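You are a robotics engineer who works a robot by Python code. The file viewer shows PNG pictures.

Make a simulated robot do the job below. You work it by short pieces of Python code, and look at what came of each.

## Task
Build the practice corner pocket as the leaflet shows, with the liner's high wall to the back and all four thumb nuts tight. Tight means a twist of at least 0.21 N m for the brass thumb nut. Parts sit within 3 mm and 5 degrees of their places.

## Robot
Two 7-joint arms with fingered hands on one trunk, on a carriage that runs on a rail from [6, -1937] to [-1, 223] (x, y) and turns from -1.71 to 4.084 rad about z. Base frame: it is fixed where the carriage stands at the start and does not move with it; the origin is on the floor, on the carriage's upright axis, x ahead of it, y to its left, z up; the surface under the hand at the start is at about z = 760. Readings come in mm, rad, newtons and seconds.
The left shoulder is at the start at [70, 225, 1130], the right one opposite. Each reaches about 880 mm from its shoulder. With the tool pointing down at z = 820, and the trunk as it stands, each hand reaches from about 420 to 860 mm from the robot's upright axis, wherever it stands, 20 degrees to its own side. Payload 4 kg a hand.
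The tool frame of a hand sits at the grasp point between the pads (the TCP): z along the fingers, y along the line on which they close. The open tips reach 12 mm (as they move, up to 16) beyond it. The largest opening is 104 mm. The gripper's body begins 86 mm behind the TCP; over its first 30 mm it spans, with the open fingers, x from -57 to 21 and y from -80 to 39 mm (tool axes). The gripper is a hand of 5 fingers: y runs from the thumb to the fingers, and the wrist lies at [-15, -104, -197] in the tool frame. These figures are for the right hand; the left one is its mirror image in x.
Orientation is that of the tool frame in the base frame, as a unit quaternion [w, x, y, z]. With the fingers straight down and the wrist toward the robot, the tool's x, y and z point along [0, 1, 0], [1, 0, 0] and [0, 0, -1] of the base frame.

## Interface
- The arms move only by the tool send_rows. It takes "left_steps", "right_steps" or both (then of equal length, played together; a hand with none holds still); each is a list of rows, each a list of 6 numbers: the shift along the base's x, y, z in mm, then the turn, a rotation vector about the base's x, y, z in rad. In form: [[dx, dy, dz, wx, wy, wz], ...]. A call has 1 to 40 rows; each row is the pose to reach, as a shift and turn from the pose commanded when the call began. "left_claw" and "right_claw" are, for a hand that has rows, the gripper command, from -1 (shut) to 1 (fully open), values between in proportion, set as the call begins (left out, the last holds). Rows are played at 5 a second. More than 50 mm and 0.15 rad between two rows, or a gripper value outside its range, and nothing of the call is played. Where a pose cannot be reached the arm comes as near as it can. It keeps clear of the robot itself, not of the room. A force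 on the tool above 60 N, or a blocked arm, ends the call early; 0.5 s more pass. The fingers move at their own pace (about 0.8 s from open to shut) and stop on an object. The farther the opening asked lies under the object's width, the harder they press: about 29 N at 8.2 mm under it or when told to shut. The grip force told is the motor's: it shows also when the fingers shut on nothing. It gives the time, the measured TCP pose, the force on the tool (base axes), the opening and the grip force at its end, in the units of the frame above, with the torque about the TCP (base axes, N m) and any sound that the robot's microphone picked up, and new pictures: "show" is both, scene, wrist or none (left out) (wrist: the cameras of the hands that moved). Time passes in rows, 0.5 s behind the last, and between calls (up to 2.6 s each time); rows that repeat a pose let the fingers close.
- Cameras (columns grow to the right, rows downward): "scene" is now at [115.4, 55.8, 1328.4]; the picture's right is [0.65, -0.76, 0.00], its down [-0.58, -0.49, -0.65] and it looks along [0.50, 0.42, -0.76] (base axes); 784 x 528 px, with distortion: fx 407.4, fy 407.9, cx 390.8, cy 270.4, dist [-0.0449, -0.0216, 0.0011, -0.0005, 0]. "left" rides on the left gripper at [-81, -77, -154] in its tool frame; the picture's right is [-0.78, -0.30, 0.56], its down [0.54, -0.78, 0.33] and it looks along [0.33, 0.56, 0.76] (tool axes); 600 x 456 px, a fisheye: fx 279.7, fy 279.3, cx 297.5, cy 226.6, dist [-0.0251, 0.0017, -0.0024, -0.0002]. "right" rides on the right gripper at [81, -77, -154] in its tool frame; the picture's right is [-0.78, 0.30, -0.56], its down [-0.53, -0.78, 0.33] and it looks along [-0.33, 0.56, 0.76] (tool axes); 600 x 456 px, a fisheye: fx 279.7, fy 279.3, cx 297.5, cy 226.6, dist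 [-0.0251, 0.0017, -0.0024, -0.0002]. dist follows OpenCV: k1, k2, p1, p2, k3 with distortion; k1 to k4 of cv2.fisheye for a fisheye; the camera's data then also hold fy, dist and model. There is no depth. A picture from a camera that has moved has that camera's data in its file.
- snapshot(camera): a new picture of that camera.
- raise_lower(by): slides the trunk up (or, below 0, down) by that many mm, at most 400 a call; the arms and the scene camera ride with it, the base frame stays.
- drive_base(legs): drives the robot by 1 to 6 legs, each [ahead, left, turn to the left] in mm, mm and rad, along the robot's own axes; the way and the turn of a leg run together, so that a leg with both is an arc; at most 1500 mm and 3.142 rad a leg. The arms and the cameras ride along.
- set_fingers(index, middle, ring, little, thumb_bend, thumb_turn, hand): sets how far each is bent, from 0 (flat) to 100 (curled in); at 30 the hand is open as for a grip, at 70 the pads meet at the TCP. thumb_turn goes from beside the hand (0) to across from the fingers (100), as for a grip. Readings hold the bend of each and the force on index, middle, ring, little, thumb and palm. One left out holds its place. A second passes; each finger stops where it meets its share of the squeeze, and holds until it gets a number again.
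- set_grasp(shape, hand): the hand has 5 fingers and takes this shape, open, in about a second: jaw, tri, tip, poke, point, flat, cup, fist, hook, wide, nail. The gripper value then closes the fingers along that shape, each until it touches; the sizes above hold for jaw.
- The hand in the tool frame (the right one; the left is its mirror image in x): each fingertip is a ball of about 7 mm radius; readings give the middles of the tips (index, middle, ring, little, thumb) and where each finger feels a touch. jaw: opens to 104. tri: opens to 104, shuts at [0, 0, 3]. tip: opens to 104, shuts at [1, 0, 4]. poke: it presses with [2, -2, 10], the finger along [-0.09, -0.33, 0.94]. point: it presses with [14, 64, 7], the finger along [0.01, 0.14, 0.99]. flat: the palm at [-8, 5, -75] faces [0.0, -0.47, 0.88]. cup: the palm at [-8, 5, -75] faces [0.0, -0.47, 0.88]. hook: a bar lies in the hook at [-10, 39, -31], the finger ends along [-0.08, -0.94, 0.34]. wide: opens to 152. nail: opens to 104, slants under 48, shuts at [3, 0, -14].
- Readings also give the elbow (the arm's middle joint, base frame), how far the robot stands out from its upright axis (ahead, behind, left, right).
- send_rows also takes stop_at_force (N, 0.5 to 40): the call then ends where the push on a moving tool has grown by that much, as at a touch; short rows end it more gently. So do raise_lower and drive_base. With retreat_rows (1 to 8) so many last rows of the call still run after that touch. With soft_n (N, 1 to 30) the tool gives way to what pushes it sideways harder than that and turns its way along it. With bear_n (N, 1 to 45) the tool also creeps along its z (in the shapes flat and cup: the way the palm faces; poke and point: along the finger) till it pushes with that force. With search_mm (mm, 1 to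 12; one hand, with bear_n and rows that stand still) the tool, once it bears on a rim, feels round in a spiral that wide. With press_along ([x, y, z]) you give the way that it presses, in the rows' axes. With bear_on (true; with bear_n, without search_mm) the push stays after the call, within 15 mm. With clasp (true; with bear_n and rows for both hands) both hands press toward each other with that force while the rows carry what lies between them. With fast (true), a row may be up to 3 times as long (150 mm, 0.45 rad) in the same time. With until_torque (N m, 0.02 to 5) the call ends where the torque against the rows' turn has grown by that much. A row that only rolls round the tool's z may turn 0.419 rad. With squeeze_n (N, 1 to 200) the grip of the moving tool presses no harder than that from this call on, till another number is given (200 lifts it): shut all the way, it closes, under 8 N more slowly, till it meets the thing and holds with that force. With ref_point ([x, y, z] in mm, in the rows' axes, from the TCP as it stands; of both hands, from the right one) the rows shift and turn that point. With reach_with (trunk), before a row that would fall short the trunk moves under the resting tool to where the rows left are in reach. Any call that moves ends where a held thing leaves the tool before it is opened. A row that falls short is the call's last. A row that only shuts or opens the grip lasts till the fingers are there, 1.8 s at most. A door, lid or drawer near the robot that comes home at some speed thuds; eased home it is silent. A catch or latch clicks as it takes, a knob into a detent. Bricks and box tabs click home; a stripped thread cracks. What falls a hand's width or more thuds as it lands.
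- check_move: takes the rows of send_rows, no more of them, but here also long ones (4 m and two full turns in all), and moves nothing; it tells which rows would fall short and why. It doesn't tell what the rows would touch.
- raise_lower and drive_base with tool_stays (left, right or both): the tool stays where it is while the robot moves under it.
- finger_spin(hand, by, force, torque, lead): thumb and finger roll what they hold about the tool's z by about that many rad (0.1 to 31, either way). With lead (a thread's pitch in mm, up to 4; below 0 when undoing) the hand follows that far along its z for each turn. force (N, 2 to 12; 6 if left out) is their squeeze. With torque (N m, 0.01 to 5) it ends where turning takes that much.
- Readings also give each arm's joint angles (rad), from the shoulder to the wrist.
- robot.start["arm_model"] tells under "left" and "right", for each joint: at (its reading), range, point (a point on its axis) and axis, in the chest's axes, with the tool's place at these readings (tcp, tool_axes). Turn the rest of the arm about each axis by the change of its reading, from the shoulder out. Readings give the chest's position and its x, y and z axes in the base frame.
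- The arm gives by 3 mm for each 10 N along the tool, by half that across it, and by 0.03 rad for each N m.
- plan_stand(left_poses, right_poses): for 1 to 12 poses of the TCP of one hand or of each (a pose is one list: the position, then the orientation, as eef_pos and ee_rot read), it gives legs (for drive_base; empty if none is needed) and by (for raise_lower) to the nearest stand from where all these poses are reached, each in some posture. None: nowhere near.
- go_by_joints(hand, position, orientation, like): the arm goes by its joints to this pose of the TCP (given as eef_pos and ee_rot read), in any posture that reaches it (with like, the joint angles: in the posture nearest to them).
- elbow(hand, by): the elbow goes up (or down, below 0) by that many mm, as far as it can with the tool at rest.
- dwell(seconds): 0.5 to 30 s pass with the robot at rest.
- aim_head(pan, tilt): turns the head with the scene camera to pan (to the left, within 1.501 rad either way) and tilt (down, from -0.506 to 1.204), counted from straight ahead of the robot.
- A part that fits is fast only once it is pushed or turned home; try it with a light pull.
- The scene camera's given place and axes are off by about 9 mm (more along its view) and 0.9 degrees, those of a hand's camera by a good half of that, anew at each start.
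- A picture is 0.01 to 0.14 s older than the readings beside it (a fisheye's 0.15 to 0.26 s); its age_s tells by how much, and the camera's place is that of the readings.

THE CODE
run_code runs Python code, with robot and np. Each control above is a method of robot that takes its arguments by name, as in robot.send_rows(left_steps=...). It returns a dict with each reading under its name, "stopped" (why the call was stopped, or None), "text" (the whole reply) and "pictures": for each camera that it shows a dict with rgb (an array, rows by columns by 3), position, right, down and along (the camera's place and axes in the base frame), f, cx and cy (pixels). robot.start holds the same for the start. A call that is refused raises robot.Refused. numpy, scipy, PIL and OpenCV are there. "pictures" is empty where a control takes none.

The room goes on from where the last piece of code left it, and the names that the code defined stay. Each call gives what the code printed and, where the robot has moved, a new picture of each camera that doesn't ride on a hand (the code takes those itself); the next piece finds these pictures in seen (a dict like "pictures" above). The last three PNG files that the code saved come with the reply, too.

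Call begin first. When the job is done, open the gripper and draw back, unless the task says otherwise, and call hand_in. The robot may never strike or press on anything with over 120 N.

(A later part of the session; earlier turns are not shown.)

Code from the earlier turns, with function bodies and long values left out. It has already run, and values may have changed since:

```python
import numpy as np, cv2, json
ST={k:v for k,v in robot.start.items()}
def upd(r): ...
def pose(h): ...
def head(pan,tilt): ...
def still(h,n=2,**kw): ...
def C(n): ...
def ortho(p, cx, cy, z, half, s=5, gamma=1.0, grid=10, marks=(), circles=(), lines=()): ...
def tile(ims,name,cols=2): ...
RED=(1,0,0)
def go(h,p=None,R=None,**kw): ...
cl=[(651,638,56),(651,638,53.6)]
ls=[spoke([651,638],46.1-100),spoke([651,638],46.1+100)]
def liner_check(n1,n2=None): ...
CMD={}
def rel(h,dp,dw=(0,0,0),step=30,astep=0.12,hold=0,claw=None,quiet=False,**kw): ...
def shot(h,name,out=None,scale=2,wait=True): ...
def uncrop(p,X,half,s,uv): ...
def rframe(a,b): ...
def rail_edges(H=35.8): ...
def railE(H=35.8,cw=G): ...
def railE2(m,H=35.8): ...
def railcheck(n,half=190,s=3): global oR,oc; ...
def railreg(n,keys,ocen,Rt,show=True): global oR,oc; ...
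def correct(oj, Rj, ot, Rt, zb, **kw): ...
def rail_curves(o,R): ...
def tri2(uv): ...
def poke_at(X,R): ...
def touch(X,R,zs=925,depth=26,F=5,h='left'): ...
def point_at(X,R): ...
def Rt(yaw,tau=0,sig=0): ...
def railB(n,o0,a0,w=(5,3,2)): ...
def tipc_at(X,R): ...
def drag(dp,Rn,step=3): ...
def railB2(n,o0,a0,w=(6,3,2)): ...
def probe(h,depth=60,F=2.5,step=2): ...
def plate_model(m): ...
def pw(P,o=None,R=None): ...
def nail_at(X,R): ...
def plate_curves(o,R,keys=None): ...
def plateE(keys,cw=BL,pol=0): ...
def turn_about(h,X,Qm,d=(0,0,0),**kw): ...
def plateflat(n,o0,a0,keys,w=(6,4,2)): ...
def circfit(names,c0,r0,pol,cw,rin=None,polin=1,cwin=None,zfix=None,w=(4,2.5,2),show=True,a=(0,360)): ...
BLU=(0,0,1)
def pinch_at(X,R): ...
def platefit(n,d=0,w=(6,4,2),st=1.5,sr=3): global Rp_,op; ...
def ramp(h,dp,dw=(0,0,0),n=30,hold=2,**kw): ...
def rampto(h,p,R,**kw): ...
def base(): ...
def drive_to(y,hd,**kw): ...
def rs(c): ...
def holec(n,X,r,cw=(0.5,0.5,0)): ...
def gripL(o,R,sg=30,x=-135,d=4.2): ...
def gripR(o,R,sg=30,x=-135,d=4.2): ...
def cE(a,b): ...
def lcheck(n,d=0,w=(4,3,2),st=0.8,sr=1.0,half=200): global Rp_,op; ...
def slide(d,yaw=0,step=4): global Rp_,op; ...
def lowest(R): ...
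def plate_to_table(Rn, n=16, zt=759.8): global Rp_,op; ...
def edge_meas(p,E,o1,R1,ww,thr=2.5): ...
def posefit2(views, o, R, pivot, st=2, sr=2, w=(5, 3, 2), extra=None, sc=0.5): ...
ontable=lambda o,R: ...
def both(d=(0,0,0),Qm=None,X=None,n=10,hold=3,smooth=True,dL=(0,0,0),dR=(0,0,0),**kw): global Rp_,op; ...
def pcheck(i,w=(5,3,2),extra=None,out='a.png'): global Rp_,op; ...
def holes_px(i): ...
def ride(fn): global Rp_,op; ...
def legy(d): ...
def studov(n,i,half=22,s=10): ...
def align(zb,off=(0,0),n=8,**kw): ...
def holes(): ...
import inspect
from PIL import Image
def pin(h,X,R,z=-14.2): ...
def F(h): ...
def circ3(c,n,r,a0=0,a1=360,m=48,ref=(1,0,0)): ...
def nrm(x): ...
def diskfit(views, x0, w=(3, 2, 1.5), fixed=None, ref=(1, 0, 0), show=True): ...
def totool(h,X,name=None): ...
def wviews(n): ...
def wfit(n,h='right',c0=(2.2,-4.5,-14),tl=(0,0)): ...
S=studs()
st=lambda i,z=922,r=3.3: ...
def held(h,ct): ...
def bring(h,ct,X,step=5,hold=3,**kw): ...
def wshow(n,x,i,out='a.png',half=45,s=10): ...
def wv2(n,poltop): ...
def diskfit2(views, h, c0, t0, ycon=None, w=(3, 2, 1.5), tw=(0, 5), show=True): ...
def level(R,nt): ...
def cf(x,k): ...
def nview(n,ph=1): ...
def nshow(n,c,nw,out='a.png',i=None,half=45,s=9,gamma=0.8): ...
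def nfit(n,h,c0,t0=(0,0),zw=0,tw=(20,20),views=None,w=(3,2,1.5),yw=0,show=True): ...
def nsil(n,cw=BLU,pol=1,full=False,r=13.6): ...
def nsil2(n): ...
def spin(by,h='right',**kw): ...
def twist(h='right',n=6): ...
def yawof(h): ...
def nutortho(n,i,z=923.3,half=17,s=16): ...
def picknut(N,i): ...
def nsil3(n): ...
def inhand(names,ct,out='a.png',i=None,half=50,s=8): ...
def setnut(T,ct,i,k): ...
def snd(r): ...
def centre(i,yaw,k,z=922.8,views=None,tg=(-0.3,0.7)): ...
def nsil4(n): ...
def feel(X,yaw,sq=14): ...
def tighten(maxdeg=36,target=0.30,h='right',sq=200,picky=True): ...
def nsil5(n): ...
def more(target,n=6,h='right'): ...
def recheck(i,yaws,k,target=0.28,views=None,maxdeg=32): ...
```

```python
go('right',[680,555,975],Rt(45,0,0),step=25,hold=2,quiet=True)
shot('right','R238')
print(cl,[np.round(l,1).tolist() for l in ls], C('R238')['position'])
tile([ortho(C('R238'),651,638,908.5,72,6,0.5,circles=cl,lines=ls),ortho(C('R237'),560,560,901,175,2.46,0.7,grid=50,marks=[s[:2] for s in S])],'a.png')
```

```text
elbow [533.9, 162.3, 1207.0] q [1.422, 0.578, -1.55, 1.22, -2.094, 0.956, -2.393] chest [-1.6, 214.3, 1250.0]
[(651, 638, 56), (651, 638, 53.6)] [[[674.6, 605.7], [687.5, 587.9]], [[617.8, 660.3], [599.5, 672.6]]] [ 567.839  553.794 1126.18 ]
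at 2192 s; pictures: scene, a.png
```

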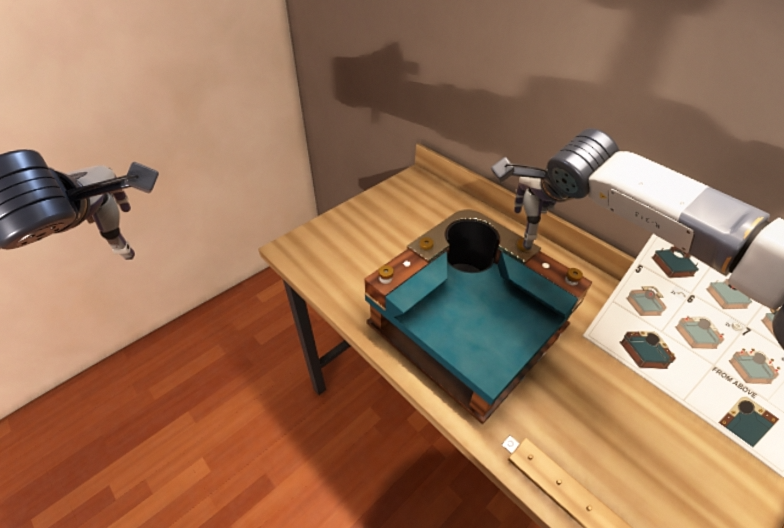

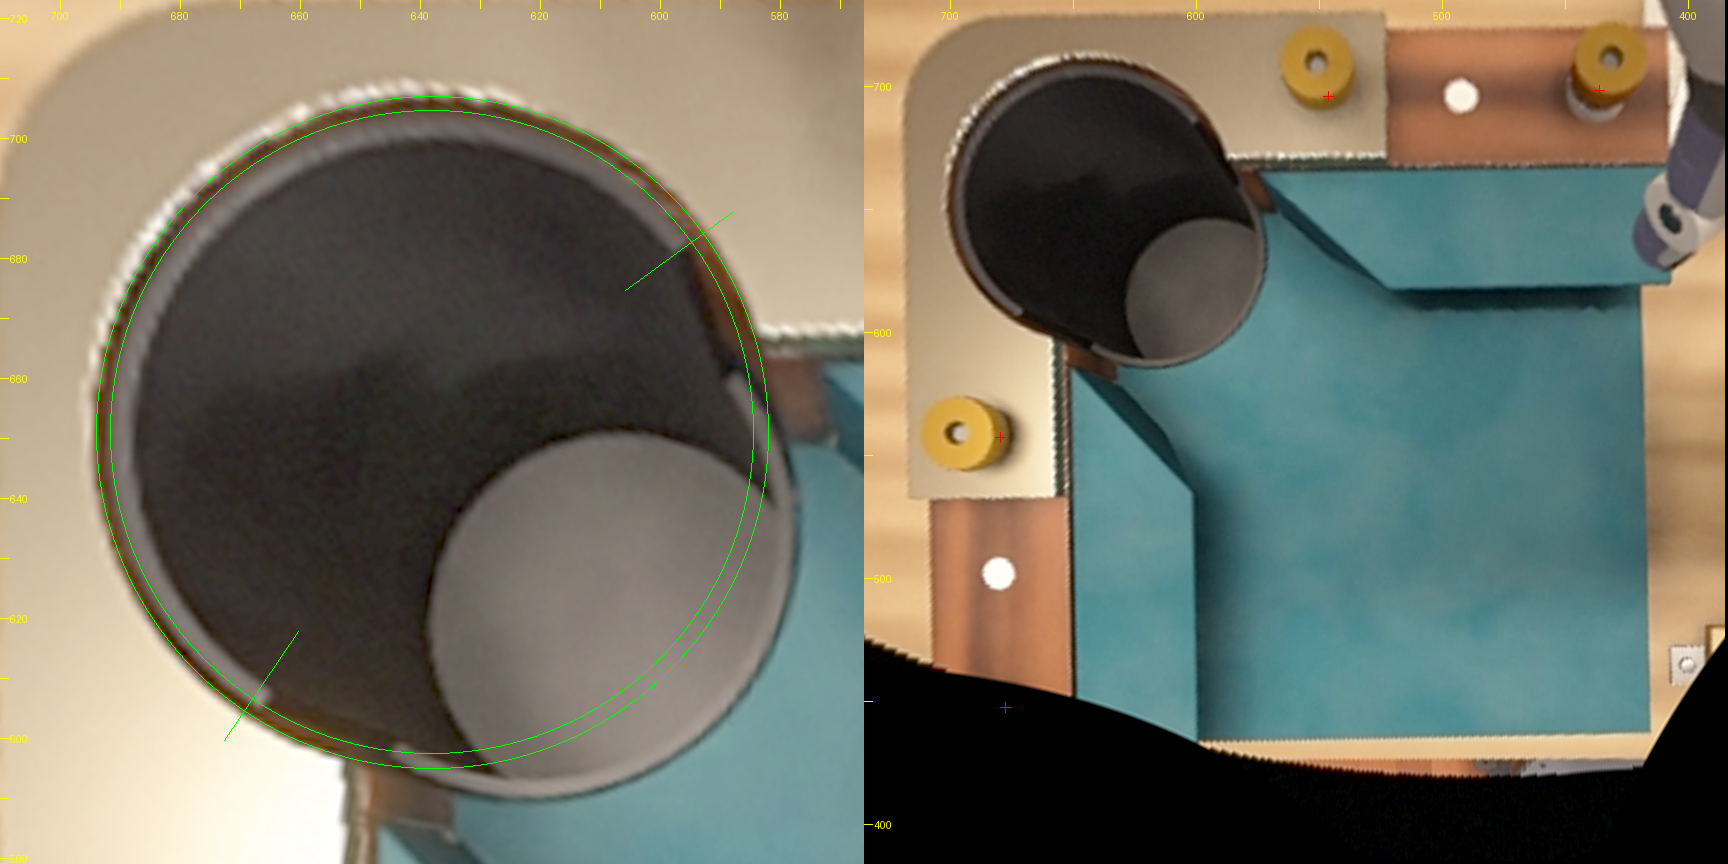

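```python
go('right',[640,480,1030],Rt(25,0,0),step=30,quiet=True)
go('right',[540,260,1040],Rt(-10,0,0),step=35,hold=1,quiet=True)
r=upd(robot.send_rows(left_steps=[[0]*6]*4,right_steps=[[0]*6]*4,left_claw=1,right_claw=1))
upd(robot.dwell(seconds=3))
print(pose('left')[0],pose('right')[0],ST['left_grip_width'],ST['right_grip_width'])
p=head(-0.05,0.8); im=Image.fromarray(np.asarray(p['rgb'])); im.resize((1568,1056),Image.LANCZOS).save('a.png')
```

```text
elbow [539.1, 100.6, 1232.9] q [1.506, 0.759, -1.545, 1.637, -2.229, 1.323, -1.885] chest [-0.0, 216.8, 1249.2]
  elbow [509.6, -47.2, 1238.2] q [1.47, 1.211, -1.506, 2.361, -2.204, 1.857, -1.175] chest [-0.0, 216.9, 1249.2]
[ 124.3  873.9 1091.4] [ 538.6  260.1 1039. ] 91.5 100.2
at 2206 s; pictures: scene, a.png
```

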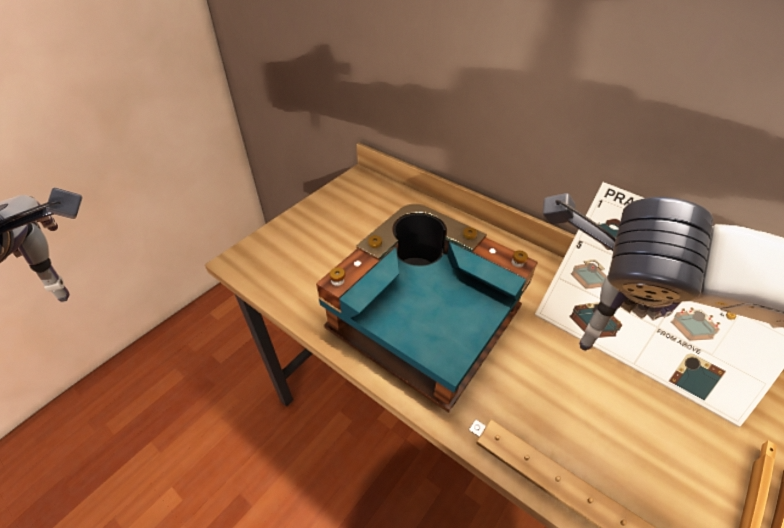

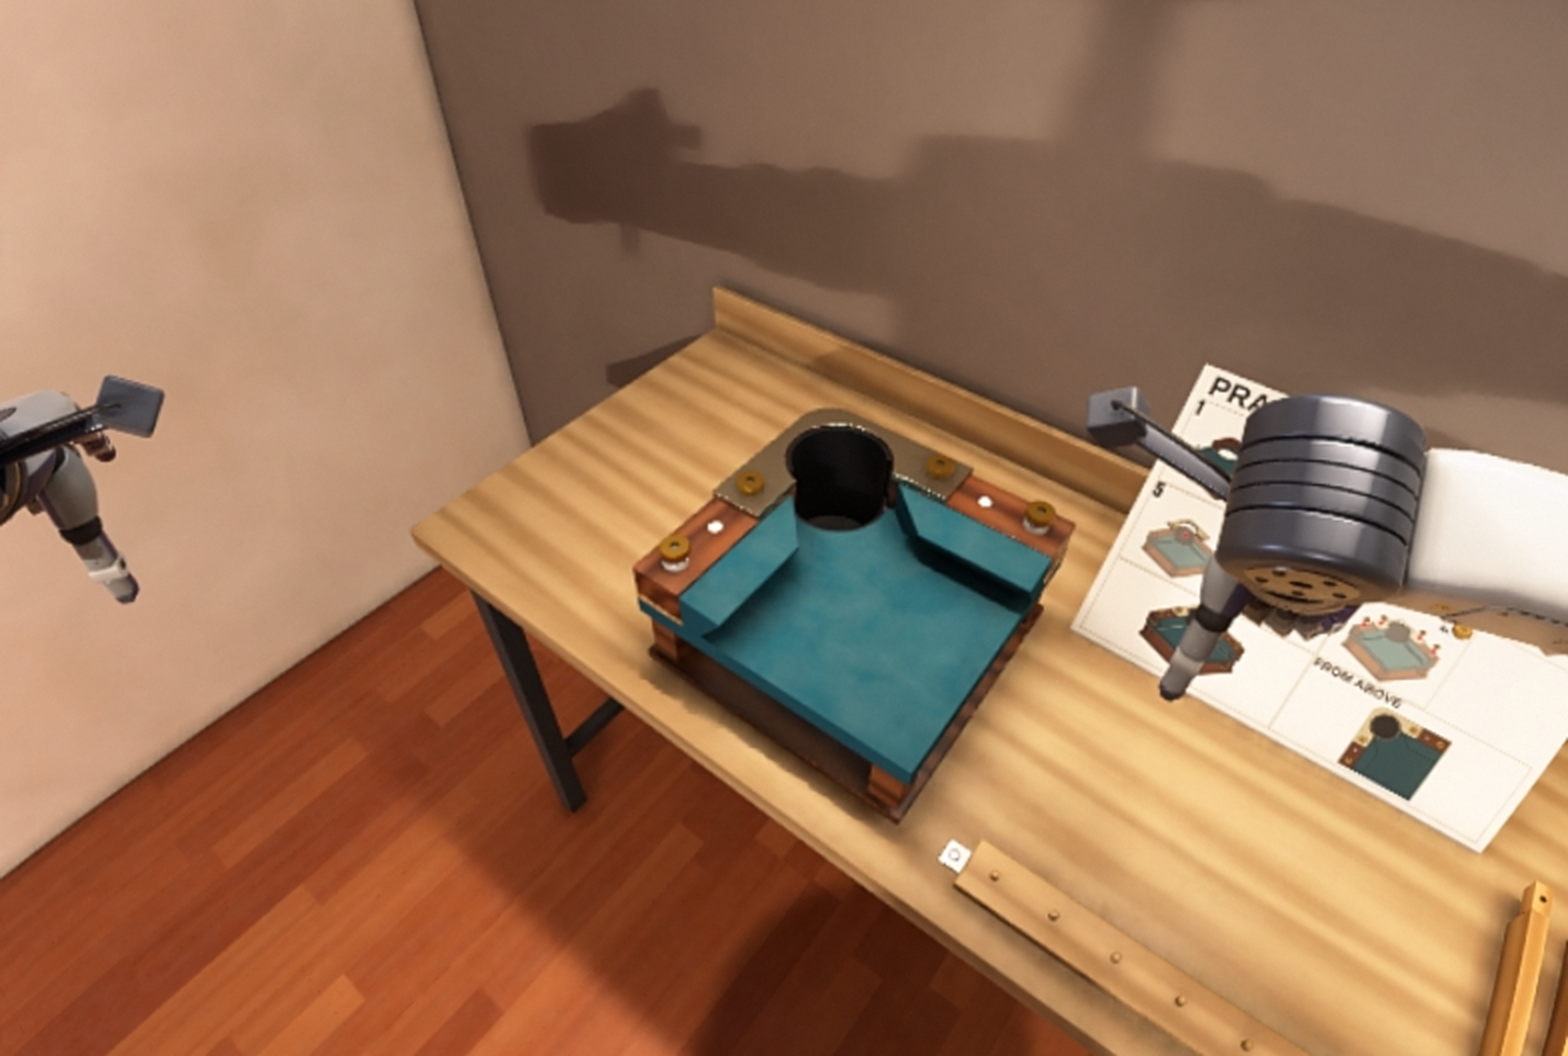

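Request:
hand_in()

```text
Handed in.
```

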